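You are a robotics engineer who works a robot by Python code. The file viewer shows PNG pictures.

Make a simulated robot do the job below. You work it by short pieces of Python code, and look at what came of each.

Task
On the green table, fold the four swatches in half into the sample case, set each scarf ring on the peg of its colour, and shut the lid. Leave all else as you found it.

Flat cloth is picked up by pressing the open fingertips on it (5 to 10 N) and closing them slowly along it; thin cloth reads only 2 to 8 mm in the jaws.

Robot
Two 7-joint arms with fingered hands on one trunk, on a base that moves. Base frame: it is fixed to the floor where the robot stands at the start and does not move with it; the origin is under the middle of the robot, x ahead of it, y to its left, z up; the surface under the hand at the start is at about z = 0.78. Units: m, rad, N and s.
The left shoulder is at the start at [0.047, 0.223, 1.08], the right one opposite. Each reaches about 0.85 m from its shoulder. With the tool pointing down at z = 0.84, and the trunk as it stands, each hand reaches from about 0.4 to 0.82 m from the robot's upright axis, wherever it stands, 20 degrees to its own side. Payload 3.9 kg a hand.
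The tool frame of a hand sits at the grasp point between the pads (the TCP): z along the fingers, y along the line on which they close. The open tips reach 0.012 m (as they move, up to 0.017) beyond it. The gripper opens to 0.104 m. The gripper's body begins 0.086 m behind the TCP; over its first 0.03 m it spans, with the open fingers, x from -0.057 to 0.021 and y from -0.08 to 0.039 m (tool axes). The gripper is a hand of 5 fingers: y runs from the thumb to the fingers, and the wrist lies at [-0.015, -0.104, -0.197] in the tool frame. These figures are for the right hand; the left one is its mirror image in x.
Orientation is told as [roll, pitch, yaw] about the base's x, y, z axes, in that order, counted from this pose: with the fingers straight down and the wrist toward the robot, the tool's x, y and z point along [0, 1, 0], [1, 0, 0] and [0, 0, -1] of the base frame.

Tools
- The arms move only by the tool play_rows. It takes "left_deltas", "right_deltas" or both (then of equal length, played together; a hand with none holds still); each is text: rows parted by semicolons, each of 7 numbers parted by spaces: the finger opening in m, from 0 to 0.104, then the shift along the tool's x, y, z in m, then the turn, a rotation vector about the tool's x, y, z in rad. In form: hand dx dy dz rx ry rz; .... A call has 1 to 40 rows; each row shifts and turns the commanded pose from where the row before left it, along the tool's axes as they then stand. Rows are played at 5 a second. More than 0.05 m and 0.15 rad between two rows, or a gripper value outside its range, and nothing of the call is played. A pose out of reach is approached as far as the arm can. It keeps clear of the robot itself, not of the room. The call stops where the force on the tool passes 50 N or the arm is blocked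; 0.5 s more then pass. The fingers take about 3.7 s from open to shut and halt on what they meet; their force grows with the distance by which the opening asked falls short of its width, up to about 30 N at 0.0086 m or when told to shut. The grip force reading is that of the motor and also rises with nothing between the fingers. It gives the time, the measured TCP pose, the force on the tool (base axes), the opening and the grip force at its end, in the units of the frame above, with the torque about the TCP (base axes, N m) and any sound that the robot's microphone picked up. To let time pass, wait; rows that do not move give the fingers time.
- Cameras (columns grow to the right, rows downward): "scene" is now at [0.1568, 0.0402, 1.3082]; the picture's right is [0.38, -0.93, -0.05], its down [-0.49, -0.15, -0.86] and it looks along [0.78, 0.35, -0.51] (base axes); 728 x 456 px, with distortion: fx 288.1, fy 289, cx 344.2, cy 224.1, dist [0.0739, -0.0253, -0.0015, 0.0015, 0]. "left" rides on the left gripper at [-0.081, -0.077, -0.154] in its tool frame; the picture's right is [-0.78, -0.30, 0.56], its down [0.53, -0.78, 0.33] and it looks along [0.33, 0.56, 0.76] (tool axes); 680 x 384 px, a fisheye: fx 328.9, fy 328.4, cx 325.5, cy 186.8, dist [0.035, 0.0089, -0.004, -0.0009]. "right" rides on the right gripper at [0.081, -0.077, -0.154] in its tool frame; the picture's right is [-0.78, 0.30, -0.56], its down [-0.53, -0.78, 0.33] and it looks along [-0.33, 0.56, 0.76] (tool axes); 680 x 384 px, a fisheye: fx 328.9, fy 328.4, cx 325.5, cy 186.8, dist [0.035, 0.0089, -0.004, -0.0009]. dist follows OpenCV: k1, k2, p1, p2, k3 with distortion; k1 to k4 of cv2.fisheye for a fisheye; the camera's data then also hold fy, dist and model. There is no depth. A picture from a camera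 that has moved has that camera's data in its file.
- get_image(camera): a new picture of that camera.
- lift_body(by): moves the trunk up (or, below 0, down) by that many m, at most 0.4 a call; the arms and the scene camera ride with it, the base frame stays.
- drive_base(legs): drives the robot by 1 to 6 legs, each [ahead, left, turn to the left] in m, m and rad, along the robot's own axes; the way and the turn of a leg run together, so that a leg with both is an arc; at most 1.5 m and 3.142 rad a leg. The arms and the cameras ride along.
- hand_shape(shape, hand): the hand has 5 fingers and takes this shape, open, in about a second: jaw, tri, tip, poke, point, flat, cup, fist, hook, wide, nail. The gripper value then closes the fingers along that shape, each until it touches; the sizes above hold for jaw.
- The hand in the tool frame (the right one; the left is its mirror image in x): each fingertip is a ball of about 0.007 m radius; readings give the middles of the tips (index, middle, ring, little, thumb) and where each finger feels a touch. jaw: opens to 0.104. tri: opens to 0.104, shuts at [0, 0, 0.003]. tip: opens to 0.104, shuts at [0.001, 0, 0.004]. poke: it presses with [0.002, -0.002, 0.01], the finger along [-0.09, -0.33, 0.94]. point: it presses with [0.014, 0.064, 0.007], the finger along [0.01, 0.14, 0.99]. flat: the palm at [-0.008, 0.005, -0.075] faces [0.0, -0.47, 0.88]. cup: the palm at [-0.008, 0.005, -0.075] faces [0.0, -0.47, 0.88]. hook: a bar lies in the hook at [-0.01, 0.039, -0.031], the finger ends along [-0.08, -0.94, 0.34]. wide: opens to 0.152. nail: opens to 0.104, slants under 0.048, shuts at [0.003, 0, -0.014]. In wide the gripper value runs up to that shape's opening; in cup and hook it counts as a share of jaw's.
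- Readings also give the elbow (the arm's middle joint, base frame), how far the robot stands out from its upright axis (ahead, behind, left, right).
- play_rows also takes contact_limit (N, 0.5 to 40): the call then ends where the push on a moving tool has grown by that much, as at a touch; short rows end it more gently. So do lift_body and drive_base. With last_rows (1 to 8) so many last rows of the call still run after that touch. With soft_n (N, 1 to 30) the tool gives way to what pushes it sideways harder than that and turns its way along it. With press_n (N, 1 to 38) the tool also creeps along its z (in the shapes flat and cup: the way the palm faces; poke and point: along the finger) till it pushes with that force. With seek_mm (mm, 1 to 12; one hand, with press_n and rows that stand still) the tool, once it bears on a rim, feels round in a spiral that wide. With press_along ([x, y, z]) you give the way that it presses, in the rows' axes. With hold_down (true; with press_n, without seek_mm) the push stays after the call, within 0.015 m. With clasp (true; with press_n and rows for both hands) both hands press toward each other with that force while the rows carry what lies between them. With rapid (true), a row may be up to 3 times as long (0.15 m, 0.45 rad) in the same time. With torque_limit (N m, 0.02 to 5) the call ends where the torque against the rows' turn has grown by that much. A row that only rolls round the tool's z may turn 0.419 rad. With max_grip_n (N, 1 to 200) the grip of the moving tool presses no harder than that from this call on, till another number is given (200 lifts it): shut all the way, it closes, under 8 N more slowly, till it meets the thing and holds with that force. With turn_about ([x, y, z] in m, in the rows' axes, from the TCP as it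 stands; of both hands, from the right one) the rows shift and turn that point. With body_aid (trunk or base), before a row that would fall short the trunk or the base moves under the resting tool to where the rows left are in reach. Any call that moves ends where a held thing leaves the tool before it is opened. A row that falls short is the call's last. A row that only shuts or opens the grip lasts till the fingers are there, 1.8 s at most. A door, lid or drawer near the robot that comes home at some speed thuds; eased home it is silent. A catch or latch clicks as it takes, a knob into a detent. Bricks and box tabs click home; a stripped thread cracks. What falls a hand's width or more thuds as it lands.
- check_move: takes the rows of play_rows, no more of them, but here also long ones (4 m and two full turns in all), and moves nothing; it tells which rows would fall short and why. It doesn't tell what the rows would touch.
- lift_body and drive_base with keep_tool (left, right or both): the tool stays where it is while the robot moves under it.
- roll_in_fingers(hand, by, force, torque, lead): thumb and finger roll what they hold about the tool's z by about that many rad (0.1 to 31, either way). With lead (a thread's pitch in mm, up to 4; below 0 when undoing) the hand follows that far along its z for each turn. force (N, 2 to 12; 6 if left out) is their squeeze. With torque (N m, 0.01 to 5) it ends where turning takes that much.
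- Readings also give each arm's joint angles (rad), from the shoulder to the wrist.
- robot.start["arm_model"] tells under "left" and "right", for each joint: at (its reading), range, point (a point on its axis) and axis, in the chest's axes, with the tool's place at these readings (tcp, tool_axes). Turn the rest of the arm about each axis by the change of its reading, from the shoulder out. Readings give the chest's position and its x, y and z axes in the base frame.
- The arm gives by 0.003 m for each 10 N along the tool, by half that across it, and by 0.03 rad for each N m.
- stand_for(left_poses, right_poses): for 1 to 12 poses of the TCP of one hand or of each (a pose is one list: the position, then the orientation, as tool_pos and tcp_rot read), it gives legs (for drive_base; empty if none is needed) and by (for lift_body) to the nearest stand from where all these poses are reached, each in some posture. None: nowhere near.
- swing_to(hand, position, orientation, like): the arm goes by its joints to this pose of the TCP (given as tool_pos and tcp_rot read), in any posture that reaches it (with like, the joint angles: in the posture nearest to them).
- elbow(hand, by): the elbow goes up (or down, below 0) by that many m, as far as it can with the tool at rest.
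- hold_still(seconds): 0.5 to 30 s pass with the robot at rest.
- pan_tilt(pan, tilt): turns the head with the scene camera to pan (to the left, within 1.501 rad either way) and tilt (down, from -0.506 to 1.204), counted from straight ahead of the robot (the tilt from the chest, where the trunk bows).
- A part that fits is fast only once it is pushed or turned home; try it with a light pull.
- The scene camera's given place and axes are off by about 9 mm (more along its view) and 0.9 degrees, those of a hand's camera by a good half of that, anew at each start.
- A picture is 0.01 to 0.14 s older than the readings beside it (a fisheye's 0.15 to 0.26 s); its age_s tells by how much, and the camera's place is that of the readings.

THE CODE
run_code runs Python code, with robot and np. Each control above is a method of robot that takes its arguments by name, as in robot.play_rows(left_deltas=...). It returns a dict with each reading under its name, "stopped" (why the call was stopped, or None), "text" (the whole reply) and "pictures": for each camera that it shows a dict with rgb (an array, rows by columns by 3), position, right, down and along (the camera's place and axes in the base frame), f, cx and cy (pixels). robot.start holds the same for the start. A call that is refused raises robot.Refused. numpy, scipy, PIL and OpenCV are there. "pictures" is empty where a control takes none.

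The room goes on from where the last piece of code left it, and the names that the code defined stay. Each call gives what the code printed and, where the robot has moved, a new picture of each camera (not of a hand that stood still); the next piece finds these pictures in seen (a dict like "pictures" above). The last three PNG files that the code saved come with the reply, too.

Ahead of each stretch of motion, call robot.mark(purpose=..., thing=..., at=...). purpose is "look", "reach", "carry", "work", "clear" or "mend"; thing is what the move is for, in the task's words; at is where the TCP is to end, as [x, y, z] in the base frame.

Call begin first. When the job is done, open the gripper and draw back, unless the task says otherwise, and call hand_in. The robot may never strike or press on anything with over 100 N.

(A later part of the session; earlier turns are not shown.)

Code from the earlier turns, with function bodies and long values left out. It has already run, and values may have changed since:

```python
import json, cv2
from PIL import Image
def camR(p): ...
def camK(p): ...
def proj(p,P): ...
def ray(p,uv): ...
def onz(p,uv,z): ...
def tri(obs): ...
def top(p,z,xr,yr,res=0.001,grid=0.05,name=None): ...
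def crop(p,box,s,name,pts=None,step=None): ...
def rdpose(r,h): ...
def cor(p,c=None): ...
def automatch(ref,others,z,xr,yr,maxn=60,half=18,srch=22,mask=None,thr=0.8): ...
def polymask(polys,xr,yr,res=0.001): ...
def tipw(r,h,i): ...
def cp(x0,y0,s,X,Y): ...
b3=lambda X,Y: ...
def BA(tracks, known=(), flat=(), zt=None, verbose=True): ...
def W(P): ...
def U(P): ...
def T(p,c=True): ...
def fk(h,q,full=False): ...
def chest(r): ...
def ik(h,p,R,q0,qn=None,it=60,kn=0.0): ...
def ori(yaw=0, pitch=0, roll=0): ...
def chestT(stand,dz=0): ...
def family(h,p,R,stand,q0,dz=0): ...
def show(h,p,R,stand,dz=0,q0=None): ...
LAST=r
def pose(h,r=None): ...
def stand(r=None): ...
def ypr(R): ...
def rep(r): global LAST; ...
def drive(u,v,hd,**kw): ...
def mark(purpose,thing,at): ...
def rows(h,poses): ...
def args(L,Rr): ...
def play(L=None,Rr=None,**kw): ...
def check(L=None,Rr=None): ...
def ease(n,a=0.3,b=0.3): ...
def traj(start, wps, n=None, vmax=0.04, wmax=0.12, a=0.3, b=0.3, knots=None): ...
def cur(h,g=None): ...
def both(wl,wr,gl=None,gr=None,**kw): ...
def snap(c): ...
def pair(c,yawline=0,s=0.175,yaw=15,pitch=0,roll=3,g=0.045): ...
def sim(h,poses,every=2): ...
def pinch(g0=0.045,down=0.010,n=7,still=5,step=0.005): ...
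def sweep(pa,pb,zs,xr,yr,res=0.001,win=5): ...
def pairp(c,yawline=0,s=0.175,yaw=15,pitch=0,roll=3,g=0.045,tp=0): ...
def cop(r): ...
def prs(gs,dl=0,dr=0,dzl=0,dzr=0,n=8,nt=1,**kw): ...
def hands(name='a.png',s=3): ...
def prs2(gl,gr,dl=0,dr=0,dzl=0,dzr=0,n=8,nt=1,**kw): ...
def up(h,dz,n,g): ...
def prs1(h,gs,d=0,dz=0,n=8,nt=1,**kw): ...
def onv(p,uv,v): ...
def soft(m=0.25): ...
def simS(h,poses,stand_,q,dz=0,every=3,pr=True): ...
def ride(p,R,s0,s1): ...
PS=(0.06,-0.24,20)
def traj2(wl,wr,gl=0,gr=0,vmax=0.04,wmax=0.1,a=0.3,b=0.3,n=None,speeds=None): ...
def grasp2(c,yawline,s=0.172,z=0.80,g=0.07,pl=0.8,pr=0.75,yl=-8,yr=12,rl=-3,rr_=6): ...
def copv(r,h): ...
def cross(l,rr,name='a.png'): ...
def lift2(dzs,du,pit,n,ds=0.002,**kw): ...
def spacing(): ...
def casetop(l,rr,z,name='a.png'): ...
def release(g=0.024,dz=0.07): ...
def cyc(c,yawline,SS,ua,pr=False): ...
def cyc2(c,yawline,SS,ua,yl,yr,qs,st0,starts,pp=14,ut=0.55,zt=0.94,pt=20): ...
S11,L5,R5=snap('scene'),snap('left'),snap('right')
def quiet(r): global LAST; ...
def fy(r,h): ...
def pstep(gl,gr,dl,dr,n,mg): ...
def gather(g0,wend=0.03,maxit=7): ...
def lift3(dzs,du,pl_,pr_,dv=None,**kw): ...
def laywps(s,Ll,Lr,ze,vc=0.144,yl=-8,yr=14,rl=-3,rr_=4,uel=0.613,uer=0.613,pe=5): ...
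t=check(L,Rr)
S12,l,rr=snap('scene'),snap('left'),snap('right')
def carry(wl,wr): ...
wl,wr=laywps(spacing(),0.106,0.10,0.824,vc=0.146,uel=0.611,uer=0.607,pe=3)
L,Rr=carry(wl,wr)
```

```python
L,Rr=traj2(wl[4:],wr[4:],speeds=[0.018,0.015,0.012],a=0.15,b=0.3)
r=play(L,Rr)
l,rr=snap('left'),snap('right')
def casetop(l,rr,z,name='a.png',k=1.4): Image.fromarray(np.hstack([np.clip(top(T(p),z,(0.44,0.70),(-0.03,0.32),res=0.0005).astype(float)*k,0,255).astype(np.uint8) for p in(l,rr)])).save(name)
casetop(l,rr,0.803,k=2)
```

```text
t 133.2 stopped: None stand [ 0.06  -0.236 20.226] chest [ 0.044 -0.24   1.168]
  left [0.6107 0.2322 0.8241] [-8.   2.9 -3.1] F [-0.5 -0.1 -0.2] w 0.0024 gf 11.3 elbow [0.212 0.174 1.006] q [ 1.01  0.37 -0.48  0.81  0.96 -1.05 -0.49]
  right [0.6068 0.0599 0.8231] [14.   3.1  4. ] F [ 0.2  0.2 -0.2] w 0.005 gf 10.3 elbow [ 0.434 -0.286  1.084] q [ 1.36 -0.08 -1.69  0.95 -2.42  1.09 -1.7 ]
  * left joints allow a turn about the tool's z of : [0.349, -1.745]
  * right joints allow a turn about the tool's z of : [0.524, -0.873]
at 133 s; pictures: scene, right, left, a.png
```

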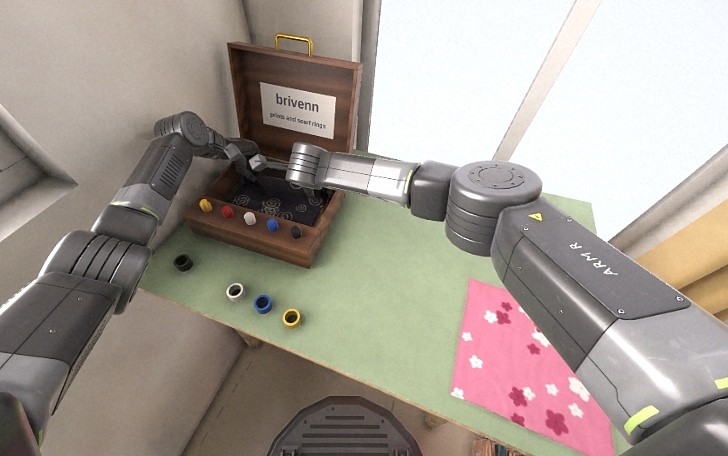

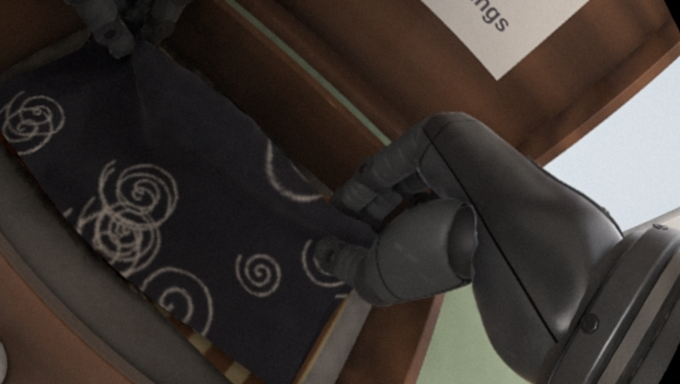

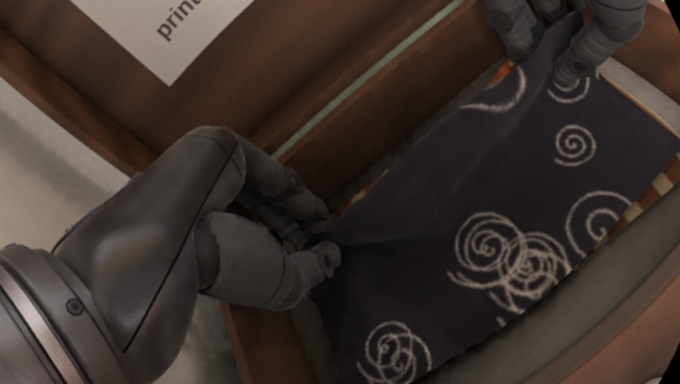

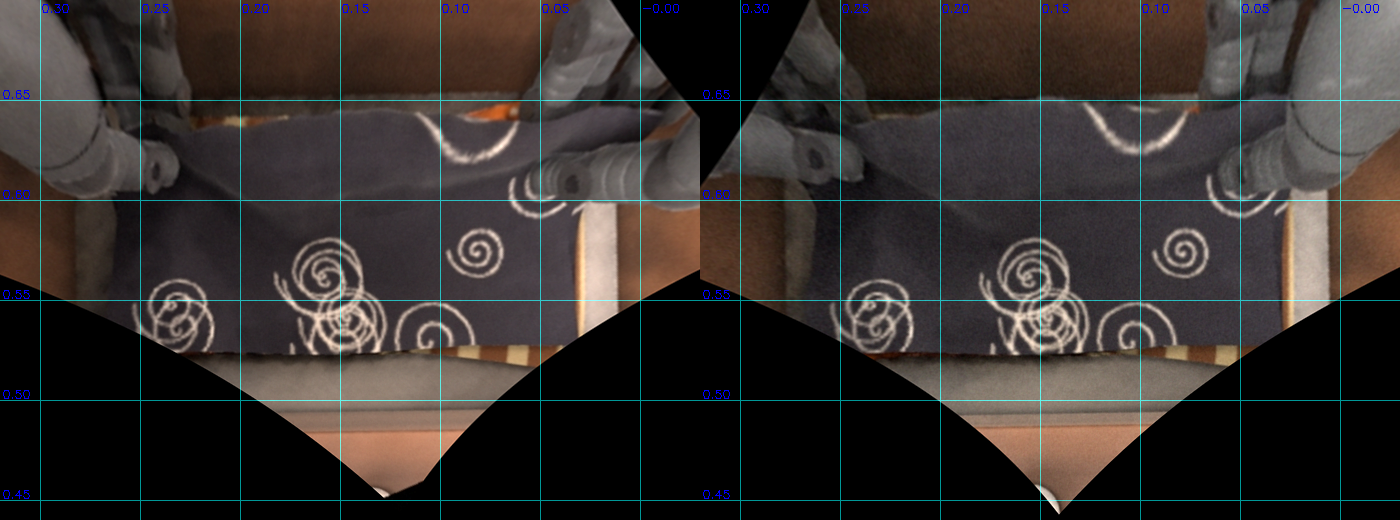

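```python
mark('clear','black swatch',(0.591,0.232,0.894))
r=play(*release())
LP3,RP3=l,rr=snap('left'),snap('right'); casetop(l,rr,0.803,k=2)
a=np.clip(rr['rgb'][60:384,0:380].astype(float)*2.2,0,255).astype(np.uint8); b=np.clip(l['rgb'][60:384,300:680].astype(float)*2.2,0,255).astype(np.uint8)
Image.fromarray(cv2.resize(np.hstack([a,b]),None,fx=2,fy=2,interpolation=cv2.INTER_CUBIC)).save('b.png')
```

```text
t 135.7 stopped: None stand [ 0.06  -0.236 20.226] chest [ 0.044 -0.24   1.168]
  left [0.5904 0.2321 0.8944] [-7.8  5.9 -3. ] F [-0.4 -0.2 -0.3] w 0.0415 gf 0.1 elbow [0.185 0.198 1.004] q [ 0.97  0.47 -0.44  1.11  0.96 -1.19 -0.34]
  right [0.5865 0.0601 0.8935] [14.   5.8  4.2] F [ 0.2 -0.2  0.1] w 0.0438 gf 0.1 elbow [ 0.45  -0.3    1.117] q [ 1.47 -0.02 -1.64  1.18 -2.43  1.26 -1.63]
  * left joints allow a turn about the tool's z of : [0.698, -2.094]
  * right joints allow a turn about the tool's z of : [0.698, -0.873]
at 136 s; pictures: scene, right, left, a.png, b.png
```

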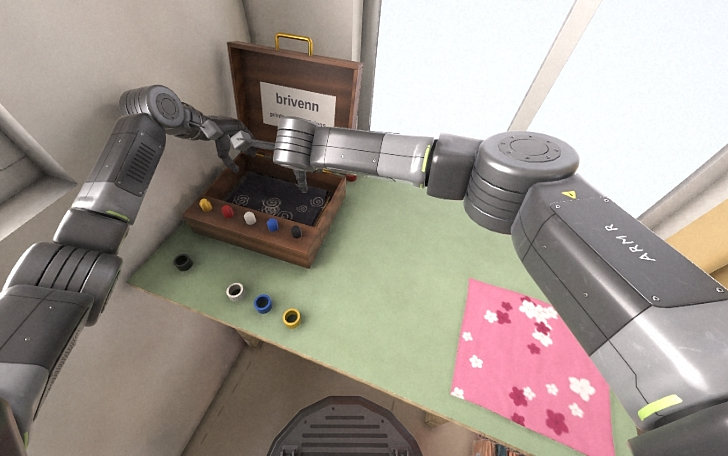

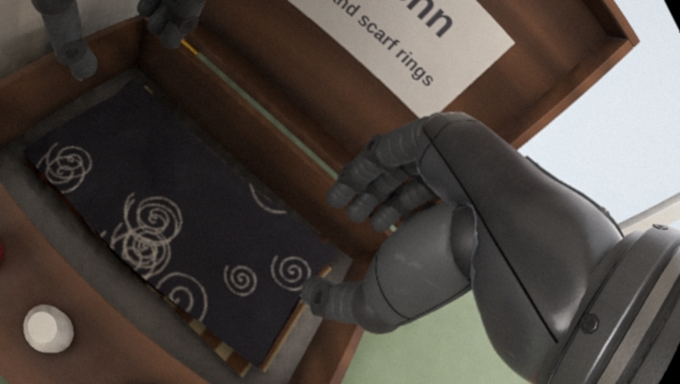

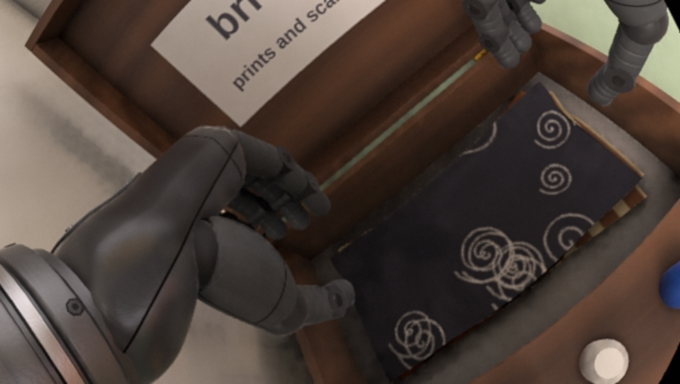

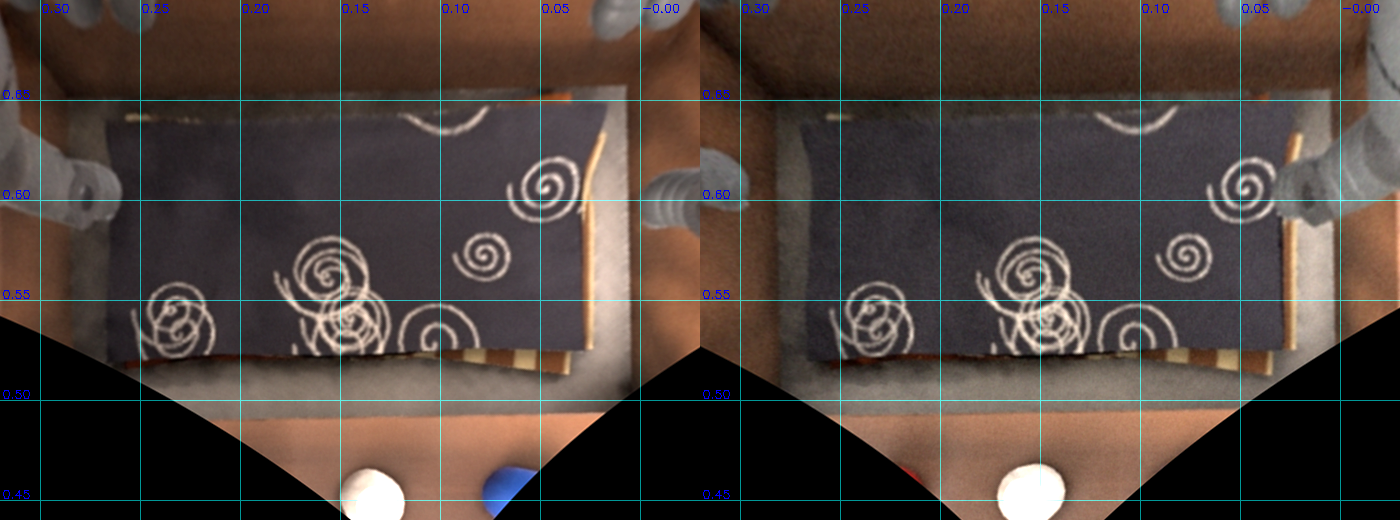

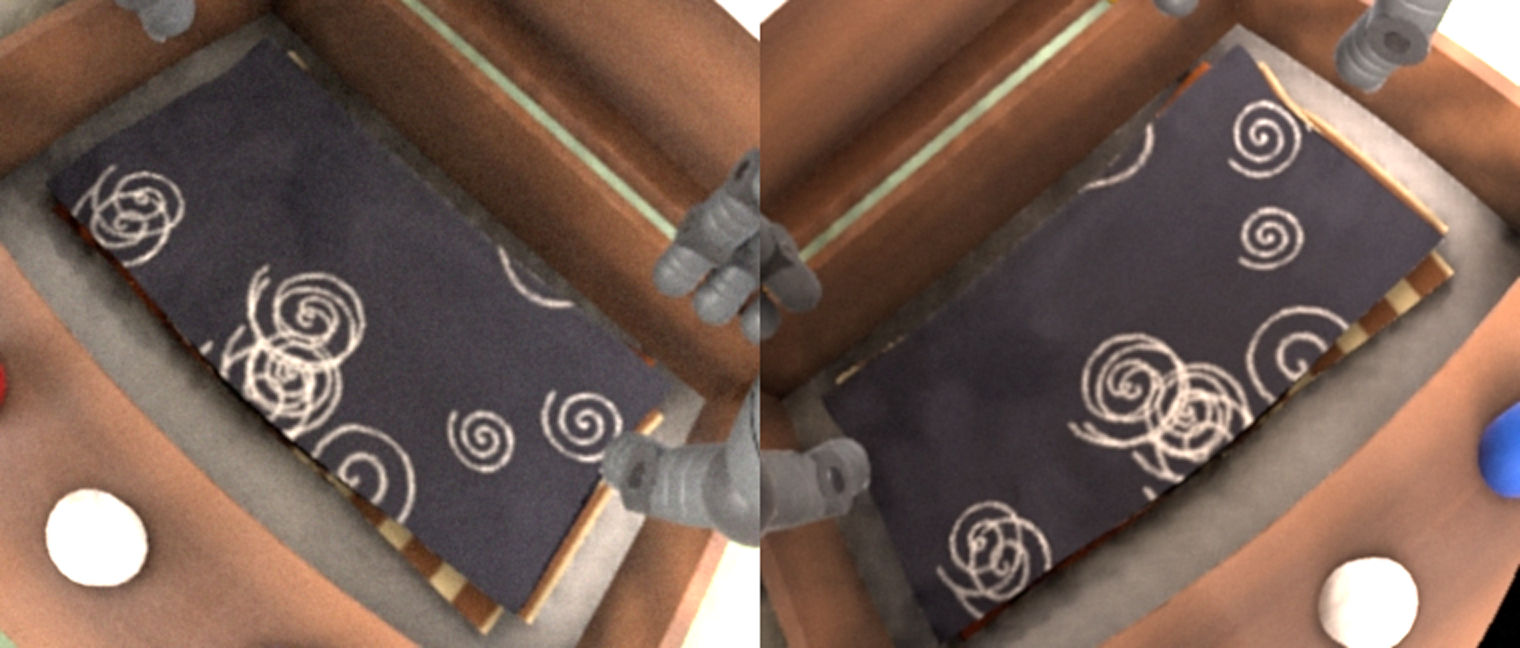

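```python
Z,Q=sweep(l,rr,np.arange(0.79,0.83,0.0005),(0.50,0.66),(0.03,0.27),win=5)
print(np.where(Q>0.6,Z,np.nan)[30:140:15,20::25].round(3))
top(T(S11),0.0,(-0.1,0.7),(-1.1,0.1),res=0.0015,grid=0.1,name='a.png')
starts=[cur('left'),cur('right')]; qs=[np.array(LAST[h+'_joint angles']) for h in('left','right')]
def cyc3(c,yawline,SS,ua,yl,yr,ut,zt,pp=14):
    kw=dict(yl=yl,yr=yr,rl=-3,rr_=3)
    a,b=grasp2(c,yawline,z=0.792,**kw); a0,b0=grasp2((ua,c[1]),yawline,s=0.18,z=0.895,pl=pp,pr=6,**kw)
    a2,b2=grasp2((ut,c[1]),yawline,z=zt,pl=20,pr=12,**kw)
    for h,g,g0,g2,w,q,s0,dv,ph in(('left',a,a0,a2,wl,qs[0],starts[0],0,22),('right',b,b0,b2,wr,qs[1],starts[1],-0.17,16)):
        pre=ride(g0[0],g0[1],SS,stand())
        E0,e0,Q0=simS(h,traj(s0,[(*pre,0)],n=10),stand(),q,pr=False)
        E1,e1,Q1=simS(h,traj(g0,[g],n=8),SS,Q0[-1],pr=False)
        E2,e2,Q2=simS(h,traj(g,[(g[0]+[0,0,0.1],g[1],0),g2],n=10),SS,Q1[-1],pr=False)
        post=ride(g2[0],g2[1],SS,PS)
        mid=(np.array([0.45,0.06+dv,0.99]),ori(ypr(w[0][1])[0]+10,ph,ypr(w[0][1])[2]),0)
        E3,e3,Q3=simS(h,traj((*post,0),[mid]+list(w),n=30),PS,Q2[-1],pr=False)
        print(' ',h,'pre',pre[0].round(3),Q0[-1].round(2),'pick elb',E1[-1].round(3),'top q',Q2[-1].round(2),'post',post[0].round(3),'maxv',E3[:,1].max().round(3),'err',np.round([e0.max(),e1.max(),e2.max(),e3.max()],4))
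for SS,yl,yr in(((0.0,-0.29,-18),-15,7),((-0.02,-0.30,-15),-15,7),((0.0,-0.28,-24),-15,7)):
    print(SS); cyc3((0.405,-0.465),-2,SS,0.43,yl,yr,0.46,0.955)
```

```text
[[0.806   nan   nan   nan   nan 0.821 0.819 0.819 0.803]
 [  nan   nan   nan   nan   nan 0.825 0.819 0.803 0.804]
 [0.817   nan   nan   nan 0.79    nan   nan 0.802 0.801]
 [  nan   nan   nan 0.796 0.796   nan 0.796 0.798 0.801]
 [  nan 0.797   nan 0.798 0.798 0.799 0.798 0.798 0.799]
 [0.805 0.802   nan 0.801 0.802 0.802 0.803 0.799   nan]
 [0.805 0.805 0.805 0.804 0.803 0.803 0.806 0.806   nan]
 [0.803 0.806 0.805 0.804 0.803 0.804 0.806 0.804 0.798]]
(0.0, -0.29, -18)
  left pre [ 0.453 -0.035  0.895] [ 0.48  0.24 -0.78  2.2  -0.14 -1.69  0.82] pick elb [ 0.221 -0.062  0.865] top q [ 1.16  0.54 -1.33  2.21  0.25 -1.67  1.43] post [ 0.48  -0.025  0.955] maxv 0.305 err [0.0001 0.0002 0.0001 0.0002]
  right pre [ 0.559 -0.18   0.895] [ 1.52  0.86 -1.75  2.02 -2.36  0.87 -2.06] pick elb [ 0.104 -0.792  1.094] top q [ 1.6   0.85 -1.69  2.   -2.33  0.87 -2.07] post [ 0.581 -0.164  0.955] maxv -0.258 err [0.0001 0.0002 0.0001 0.0001]
(-0.02, -0.3, -15)
  left pre [ 0.473 -0.036  0.895] [ 0.51  0.23 -0.76  2.14 -0.08 -1.62  0.78] pick elb [ 0.2   -0.068  0.87 ] top q [ 1.    0.48 -1.13  2.14  0.19 -1.62  1.21] post [ 0.501 -0.028  0.955] maxv 0.302 err [0.0001 0.0002 0.0002 0.0002]
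  right pre [ 0.572 -0.187  0.895] [ 1.52  0.87 -1.74  1.99 -2.37  0.88 -2.04] pick elb [ 0.109 -0.797  1.095] top q [ 1.6   0.85 -1.68  1.98 -2.34  0.89 -2.05] post [ 0.595 -0.172  0.955] maxv -0.258 err [0.0001 0.0002 0.0001 0.0002]
(0.0, -0.28, -24)
  left pre [ 0.436 -0.002  0.895] [ 0.45  0.3  -0.74  2.25 -0.17 -1.73  0.86] pick elb [ 0.24  -0.056  0.865] top q [ 0.25 -0.32 -0.3   2.26 -0.5  -1.53  0.11] post [0.462 0.01  0.955] maxv 0.138 err [0.0001 0.0002 0.0041 0.0002]
  right pre [ 0.557 -0.135  0.895] [ 1.53  0.74 -1.74  1.92 -2.29  0.82 -2.16] pick elb [ 0.084 -0.774  1.092] top q [ 1.6   0.72 -1.68  1.9  -2.27  0.82 -2.16] post [ 0.577 -0.117  0.955] maxv -0.258 err [0.0001 0.0002 0.0001 0.0001]
at 136 s; pictures: a.png
```

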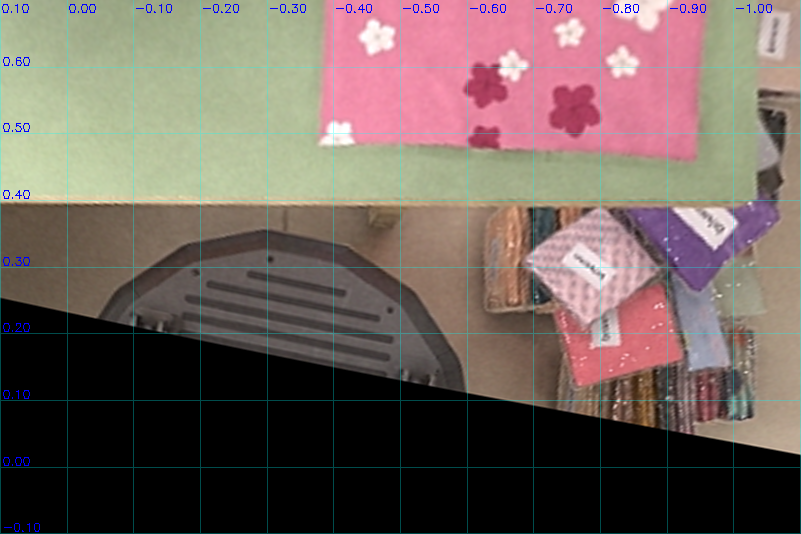

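```python
SP=(-0.01,-0.30,-15); cpk=(0.405,-0.465); kwp=dict(yl=-14,yr=8,rl=-3,rr_=3)
mark('reach','pink swatch',(0.408,-0.378,0.80))
a0,b0=grasp2((0.445,cpk[1]),-2,s=0.18,z=0.905,pl=16,pr=6,**kwp)
ml=(np.array([0.545,0.08,0.912]),ori(5,13,-3),0.078); mr=(np.array([0.575,-0.092,0.912]),ori(28,6,4),0.078)
L,Rr=traj2([ml,(*ride(a0[0],a0[1],SP,stand()),0.078)],[mr,(*ride(b0[0],b0[1],SP,stand()),0.078)],0.05,0.05,vmax=0.042)
print([x[0].round(3).tolist() for x in L]); t=check(L,Rr)
if t.startswith('every'):
    play(L,Rr); drive(*SP)
    S13,L6,R6=snap('scene'),snap('left'),snap('right')
    Image.fromarray(np.hstack([top(T(p),0.787,(0.25,0.56),(-0.63,-0.31),res=0.0007) for p in(S13,L6,R6)])).save('a.png')
```

```text
[[0.589, 0.225, 0.896], [0.585, 0.204, 0.9], [0.577, 0.169, 0.905], [0.564, 0.13, 0.91], [0.55, 0.092, 0.912], [0.534, 0.056, 0.912], [0.513, 0.021, 0.91], [0.494, -0.009, 0.908], [0.481, -0.027, 0.906], [0.477, -0.033, 0.905]]
every row is in reach
left fingertips at the last pose, as now bent (base frame): [[0.502, 0.068, 0.91], [0.494, 0.083, 0.909], [0.486, 0.097, 0.911], [0.477, 0.111, 0.923], [0.45, 0.045, 0.894]]
right fingertips at the last pose, as now bent (base frame): [[0.614, -0.044, 0.904], [0.628, -0.054, 0.903], [0.642, -0.064, 0.907], [0.654, -0.074, 0.918], [0.583, -0.094, 0.899]]
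t 138.9 stopped: None stand [ 0.06  -0.236 20.226] chest [ 0.043 -0.243  1.168]
  left [ 0.4771 -0.0324  0.9054] [19.  16.1 -3.1] F [-0.7 -0.2 -0.2] w 0.0803 gf 0.0 elbow [0.128 0.087 0.883] q [ 0.5   0.22 -0.73  2.15 -0.12 -1.61  0.75]
  right [ 0.5768 -0.1839  0.9046] [41.3  6.1  2.9] F [ 0.1 -0.  -0.1] w 0.077 gf 0.1 elbow [ 0.452 -0.579  1.144] q [ 1.53  0.86 -1.72  1.97 -2.32  0.88 -2.09]
  * left joints allow a turn about the tool's z of : [4.363, -0.873]
  * right joints allow a turn about the tool's z of : [5.585, -0.524]
t 141.3 stopped: None stand [ -0.012  -0.297 -14.782] chest [-0.029 -0.297  1.168]
  left [ 0.4473 -0.3726  0.905 ] [-15.9  16.1  -3. ] F [-0.4  0.8 -0.7] w 0.0803 gf 0.0 elbow [ 0.23  -0.074  0.883] q [ 0.5   0.22 -0.73  2.15 -0.12 -1.61  0.75]
  right [ 0.4425 -0.5538  0.9047] [6.3 6.1 3. ] F [-0.3 -0.   0. ] w 0.077 gf 0.1 elbow [ 0.114 -0.807  1.144] q [ 1.53  0.86 -1.72  1.97 -2.32  0.88 -2.09]
at 141 s; pictures: scene, right, left, a.png
```

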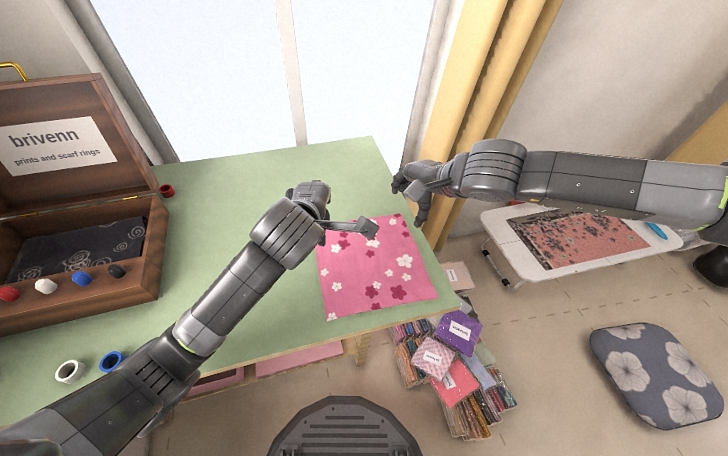

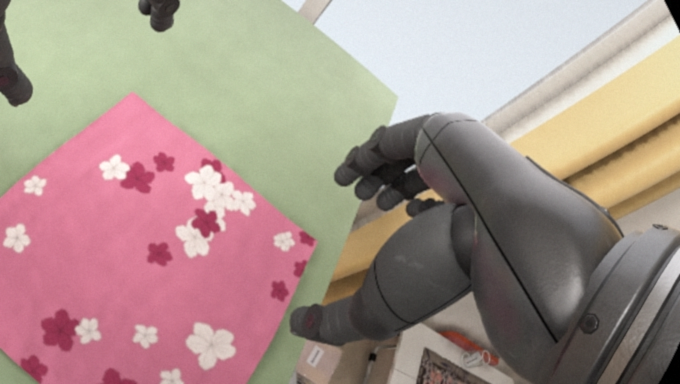

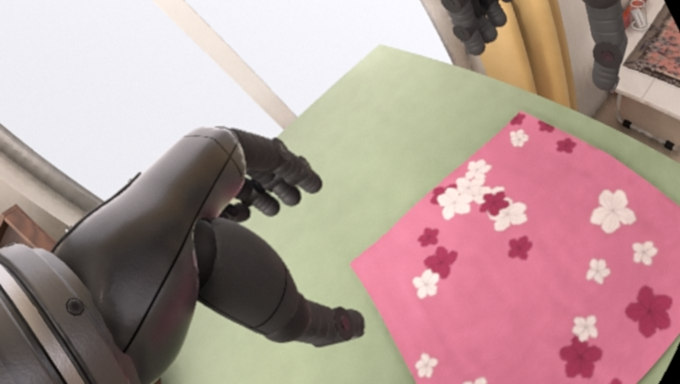

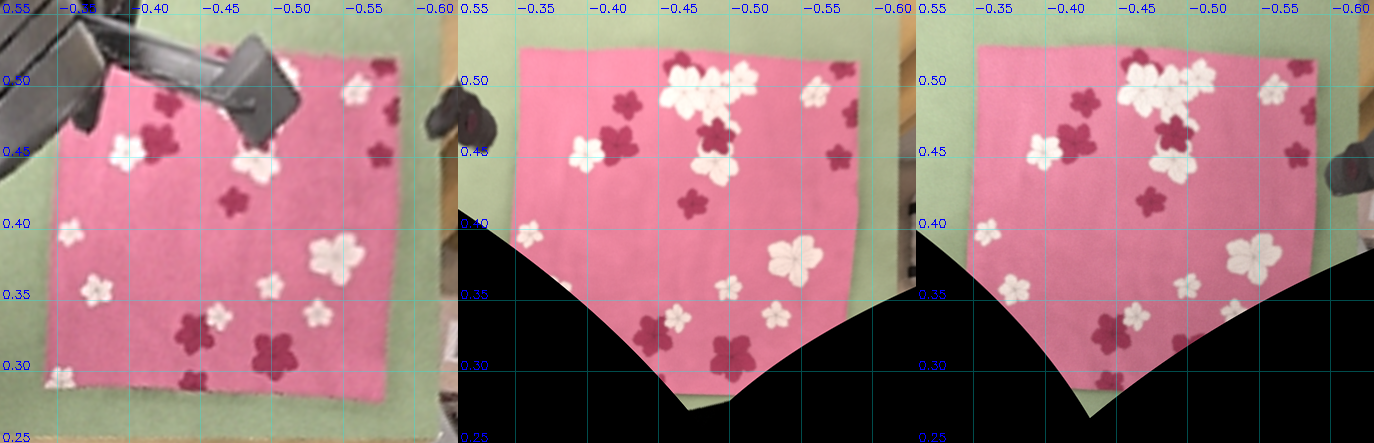

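```python
cpk=(0.4035,-0.4685)
a,b=grasp2(cpk,-2.3,s=0.175,g=0.078,pl=0.5,pr=0.5,**kwp); a1,b1=grasp2((0.408,-0.468),-2.3,s=0.178,z=0.84,g=0.078,pl=4,pr=2,**kwp)
L,Rr=traj2([a1,a],[b1,b],0.078,0.078,speeds=[0.035,0.02],b=0.4); sim('left',L,3)
t=check(L,Rr)
if t.startswith('every'):
    play(L,Rr)
    mark('work','pink swatch',a[0]-[0,0,0.008])
    r=gather(0.078)
    l,rr=hands('b.png'); cross(l,rr)
```

```text
left 0 [ 0.442 -0.373  0.897] elbow [ 0.226 -0.077  0.882] [ 0.49  0.21 -0.73  2.13 -0.11 -1.62  0.75] 0.0001
   left 3 [ 0.41  -0.38   0.827] elbow [ 0.203 -0.081  0.87 ] [ 0.42  0.18 -0.75  2.03 -0.04 -1.63  0.76] 0.0
   left 6 [ 0.407 -0.381  0.8  ] elbow [ 0.196 -0.079  0.866] [ 0.39  0.18 -0.75  1.97 -0.04 -1.58  0.77] 0.0
every row is in reach
left fingertips at the last pose, as now bent (base frame): [[0.518, -0.307, 0.797], [0.519, -0.29, 0.796], [0.521, -0.273, 0.799], [0.522, -0.259, 0.812], [0.425, -0.293, 0.797]]
right fingertips at the last pose, as now bent (base frame): [[0.541, -0.45, 0.797], [0.546, -0.467, 0.796], [0.551, -0.483, 0.798], [0.553, -0.498, 0.811], [0.454, -0.483, 0.796]]
t 143.0 stopped: None stand [ -0.012  -0.297 -14.782] chest [-0.029 -0.297  1.167]
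  left [ 0.4067 -0.381   0.7998] [-16.3   0.3  -3.1] F [-0.2  0.4 -0.3] w 0.0803 gf 0.1 elbow [ 0.209 -0.069  0.871] q [ 0.42  0.22 -0.8   1.98 -0.01 -1.59  0.83]
  right [ 0.3998 -0.556   0.7996] [5.9 0.6 3.1] F [-0.2 -0.2  0. ] w 0.077 gf 0.1 elbow [ 0.106 -0.804  1.098] q [ 1.33  0.85 -1.78  1.94 -2.51  0.82 -2.  ]
  * left joints allow a turn about the tool's z of : [4.189, -0.873]
  * right joints allow a turn about the tool's z of : [5.76, -0.524]
144.7 None l d0.00 w 0.0770 gf 1.8 fy -0.9 Fz 8.3 cop 0.013 pit 0.8 z 0.7920 | r d0.00 w 0.0768 gf 0.1 fy -0.2 Fz 8.5 cop 0.009 pit 1.1 z 0.7921
145.8 None l d0.36 w 0.0687 gf 6.3 fy -3.3 Fz 7.7 cop -0.023 pit 0.6 z 0.7921 | r d0.29 w 0.0712 gf 6.3 fy -2.1 Fz 7.6 cop -0.017 pit 0.8 z 0.7923
146.9 None l d-0.35 w 0.0541 gf 6.6 fy -2.7 Fz 8.8 cop -0.006 pit 0.7 z 0.7922 | r d-0.16 w 0.0578 gf 6.9 fy -2.6 Fz 6.6 cop -0.025 pit 0.7 z 0.7926
148.2 None l d-0.34 w 0.0354 gf 2.4 fy 4.1 Fz 8.6 cop 0.038 pit 1.0 z 0.7926 | r d-0.30 w 0.0378 gf 1.6 fy 1.9 Fz 8.2 cop 0.013 pit 0.9 z 0.7921
149.3 None l d1.17 w 0.0271 gf 6.2 fy 4.9 Fz 7.2 cop 0.031 pit 2.1 z 0.7920 | r d0.60 w 0.0304 gf 6.3 fy 2.9 Fz 6.2 cop 0.027 pit 1.6 z 0.7922
150.4 None l d1.50 w 0.0193 gf 6.6 fy 5.0 Fz 5.7 cop 0.039 pit 3.7 z 0.7921 | r d0.95 w 0.0249 gf 5.8 fy 4.0 Fz 7.2 cop 0.030 pit 2.7 z 0.7920
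at 150 s; pictures: scene, right, left, b.png, a.png
```

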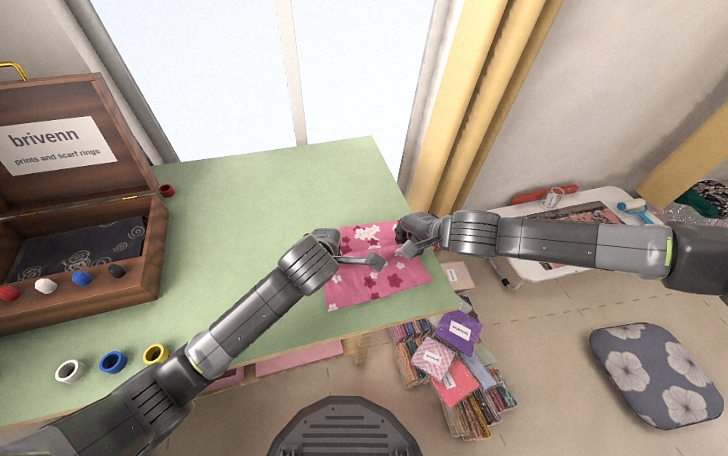

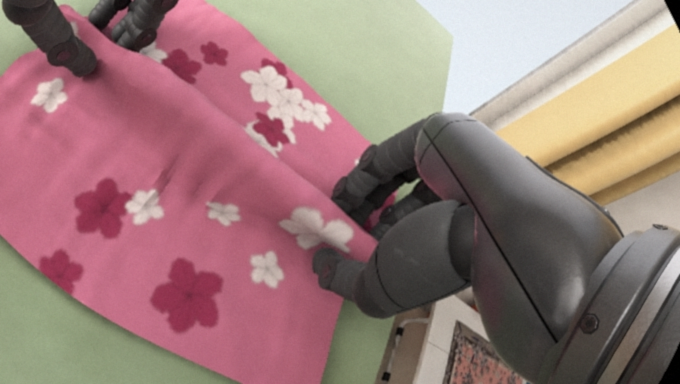

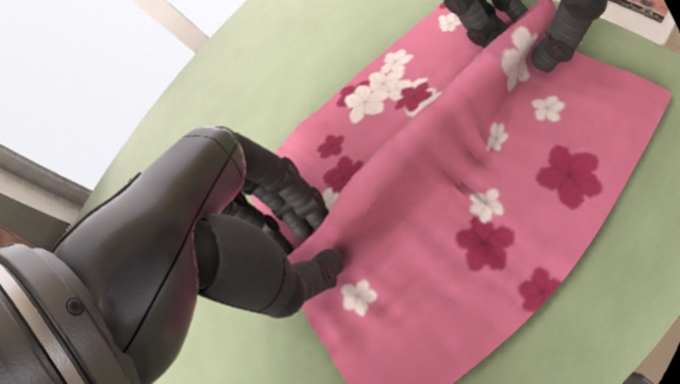

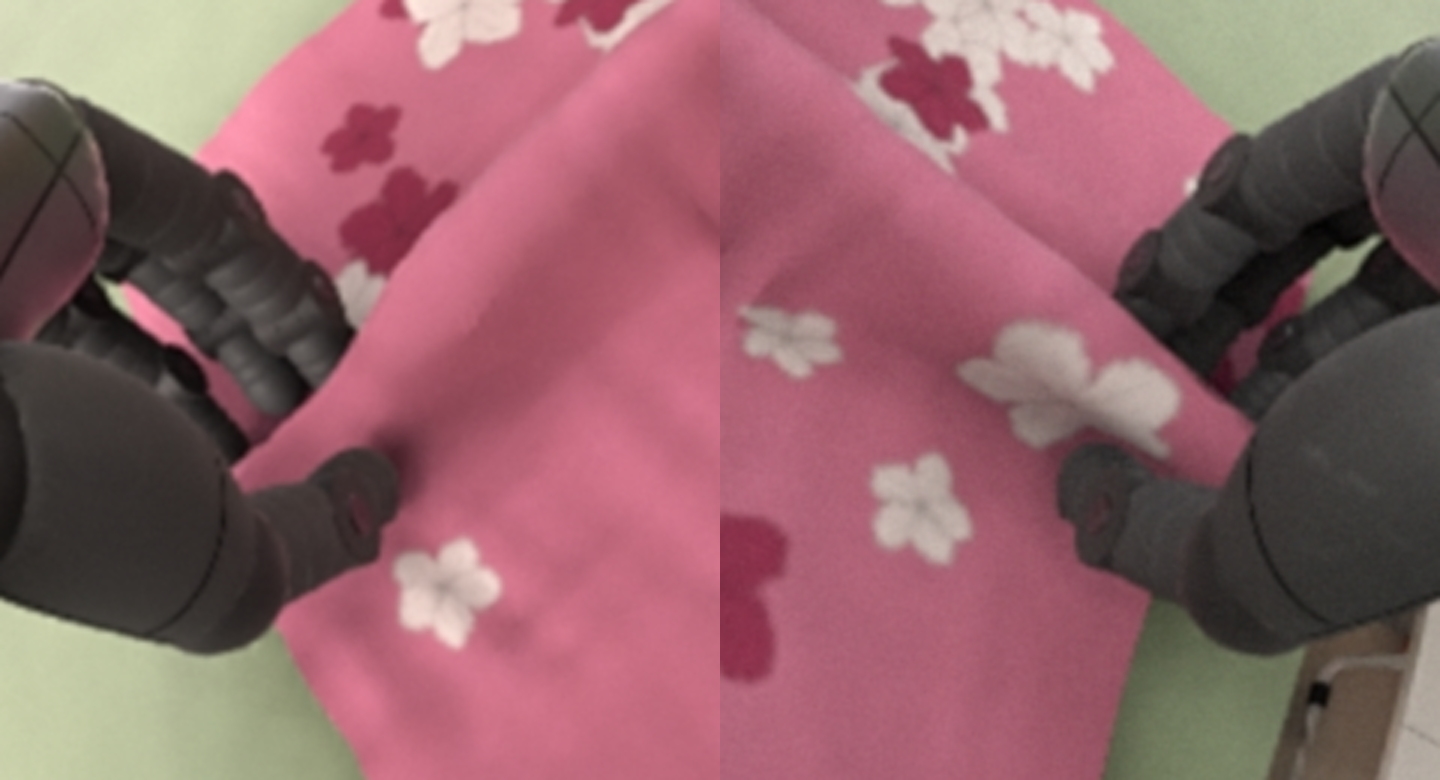

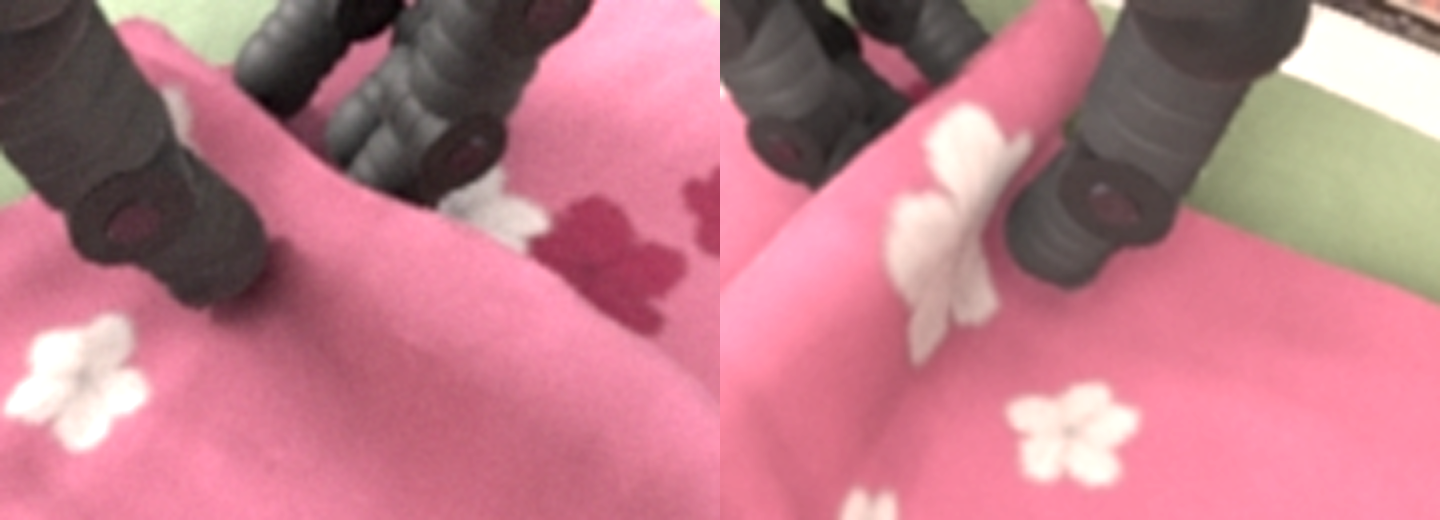

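```python
r=prs2([0.0]*6,[0.0]*6,dl=3.5,dr=1.5,nt=2,max_grip_n=8,n=4)
l,rr=hands('b.png'); cross(l,rr)
```

```text
t 152.3 stopped: None stand [ -0.012  -0.297 -14.782] chest [-0.029 -0.297  1.167]
  left [ 0.4076 -0.3828  0.7907] [-16.4   6.8  -2.9] F [ 2.  -2.1  3.9] w 0.0173 gf 7.8 elbow [ 0.194 -0.057  0.865] q [ 0.37  0.24 -0.84  1.99 -0.13 -1.48  0.87]
  right [ 0.4025 -0.5535  0.7918] [5.8 4.  2.9] F [3.2 1.8 4.5] w 0.0132 gf 7.5 elbow [ 0.099 -0.804  1.085] q [ 1.27  0.86 -1.76  1.95 -2.64  0.8  -1.94]
  * left_mean force : [2.88, -1.43, 4.65]
  * left_still pressing with : 4
  * right_mean force : [2.58, 2.11, 4.18]
  * right_still pressing with : 4
  * left joints allow a turn about the tool's z of : [4.363, -0.873]
  * right joints allow a turn about the tool's z of : [5.76, -0.524]
  cop left F [-1.6  3.  -3.5] y 0.0594 x -0.0081 tips [[-0.006, 0.0112, 0.0013], [0.011, 0.016, 0.0041], [-0.0018, -0.0068, 0.0]]
  cop right F [ 1.7  3.7 -4.2] y 0.019 x -0.0047 tips [[0.0055, 0.0094, 0.0035], [-0.0116, 0.0139, 0.0037], [0.0012, -0.0048, -0.0004]]
at 152 s; pictures: scene, right, left, b.png, a.png
```

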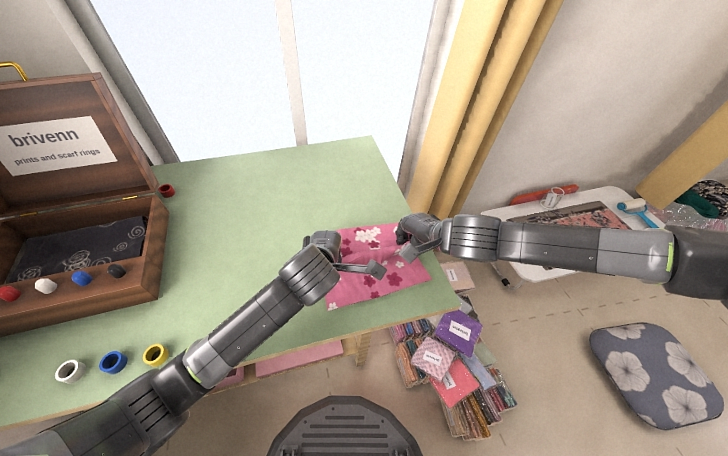

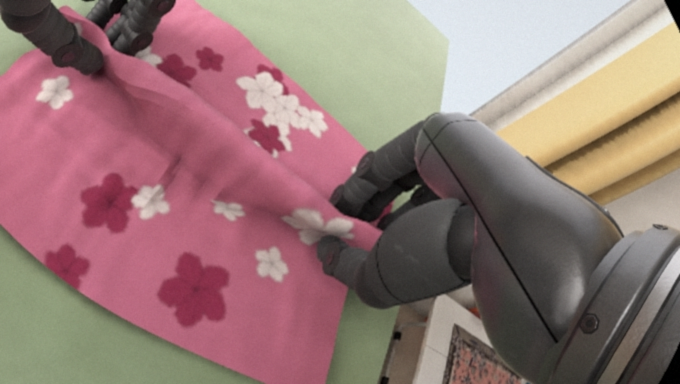

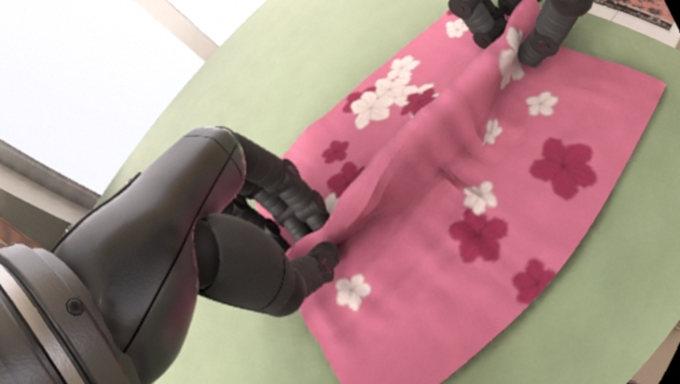

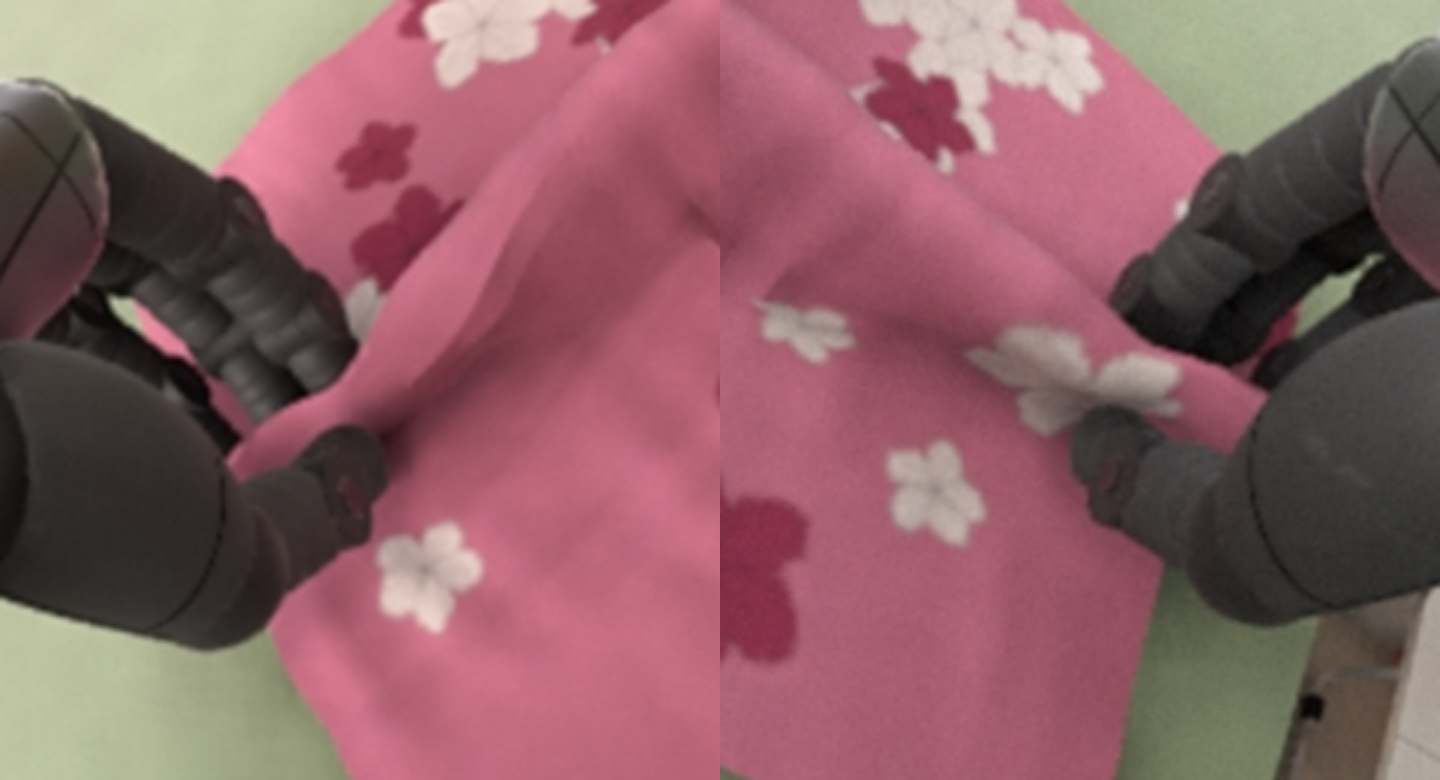

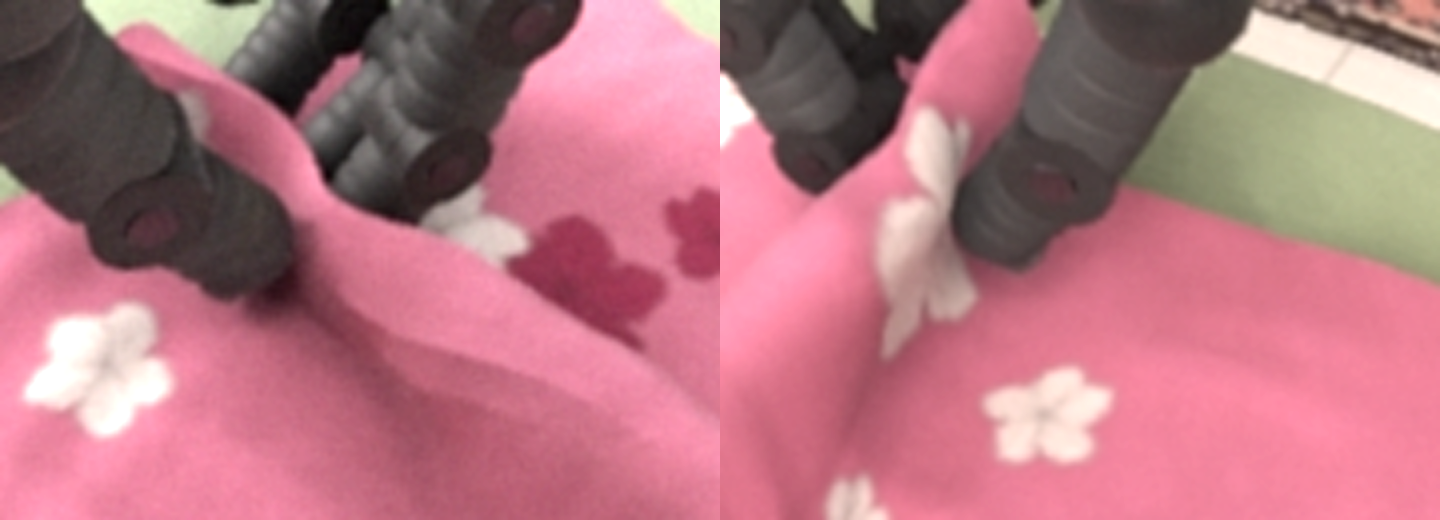

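```python
L,Rr=lift3([0.045,0.11,0.168],[0,0.01,0.085],[9,16,25],[5,8,12],speeds=[0.012,0.022,0.026],a=0.25,b=0.25); print(len(L))
sim('left',L,3); t=check(L,Rr)
if t.startswith('every'):
    mark('work','pink swatch',L[-1][0]); r=play(L,Rr,max_grip_n=11); cop(r)
```

```text
14
   left 0 [ 0.408 -0.383  0.792] elbow [ 0.193 -0.058  0.866] [ 0.37  0.24 -0.84  1.99 -0.13 -1.47  0.87] 0.0
   left 3 [ 0.408 -0.383  0.814] elbow [ 0.199 -0.062  0.868] [ 0.39  0.24 -0.83  2.03 -0.12 -1.53  0.85] 0.0
   left 6 [ 0.41  -0.383  0.866] elbow [ 0.214 -0.071  0.875] [ 0.45  0.22 -0.82  2.13 -0.14 -1.63  0.83] 0.0
   left 9 [ 0.436 -0.383  0.926] elbow [ 0.24  -0.079  0.889] [ 0.54  0.22 -0.79  2.19 -0.16 -1.65  0.79] 0.0
   left 12 [ 0.488 -0.383  0.957] elbow [ 0.264 -0.078  0.906] [ 0.63  0.24 -0.73  2.1  -0.11 -1.54  0.76] 0.0
   left 13 [ 0.493 -0.383  0.959] elbow [ 0.266 -0.078  0.907] [ 0.63  0.24 -0.73  2.09 -0.11 -1.53  0.76] 0.0
every row is in reach
left fingertips at the last pose, as now bent (base frame): [[0.567, -0.287, 0.959], [0.574, -0.271, 0.959], [0.569, -0.254, 0.959], [0.567, -0.238, 0.971], [0.551, -0.281, 0.954]]
right fingertips at the last pose, as now bent (base frame): [[0.591, -0.444, 0.954], [0.602, -0.458, 0.953], [0.6, -0.476, 0.955], [0.605, -0.492, 0.966], [0.579, -0.453, 0.954]]
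t 155.6 stopped: None stand [ -0.012  -0.297 -14.782] chest [-0.028 -0.297  1.168]
  left [ 0.4937 -0.3811  0.956 ] [-16.   24.4  -3.2] F [-0.7 -0.5 -0.7] w 0.0058 gf 11.2 elbow [ 0.264 -0.078  0.905] q [ 0.62  0.23 -0.72  2.1  -0.11 -1.53  0.75]
  right [ 0.4877 -0.5555  0.9547] [ 5.6 11.4  2.9] F [-0.2  0.9  0. ] w 0.007 gf 11.0 elbow [ 0.128 -0.799  1.156] q [ 1.58  0.81 -1.65  1.88 -2.28  0.87 -2.14]
  * left joints allow a turn about the tool's z of : [4.363, -1.047]
  * right joints allow a turn about the tool's z of : [5.585, -0.349]
  cop left F [-0.6 -0.8  0.4] y None x None tips [[-0.0058, 0.0098, 0.0031], [0.011, 0.0076, 0.0025], [-0.0013, -0.0031, 0.0011]]
  cop right F [ 0.9 -0.2  0. ] y None x None tips [[0.0066, 0.0094, 0.0039], [-0.0111, 0.0098, 0.0026], [0.0017, -0.0037, 0.0012]]
at 156 s; pictures: scene, right, left
```

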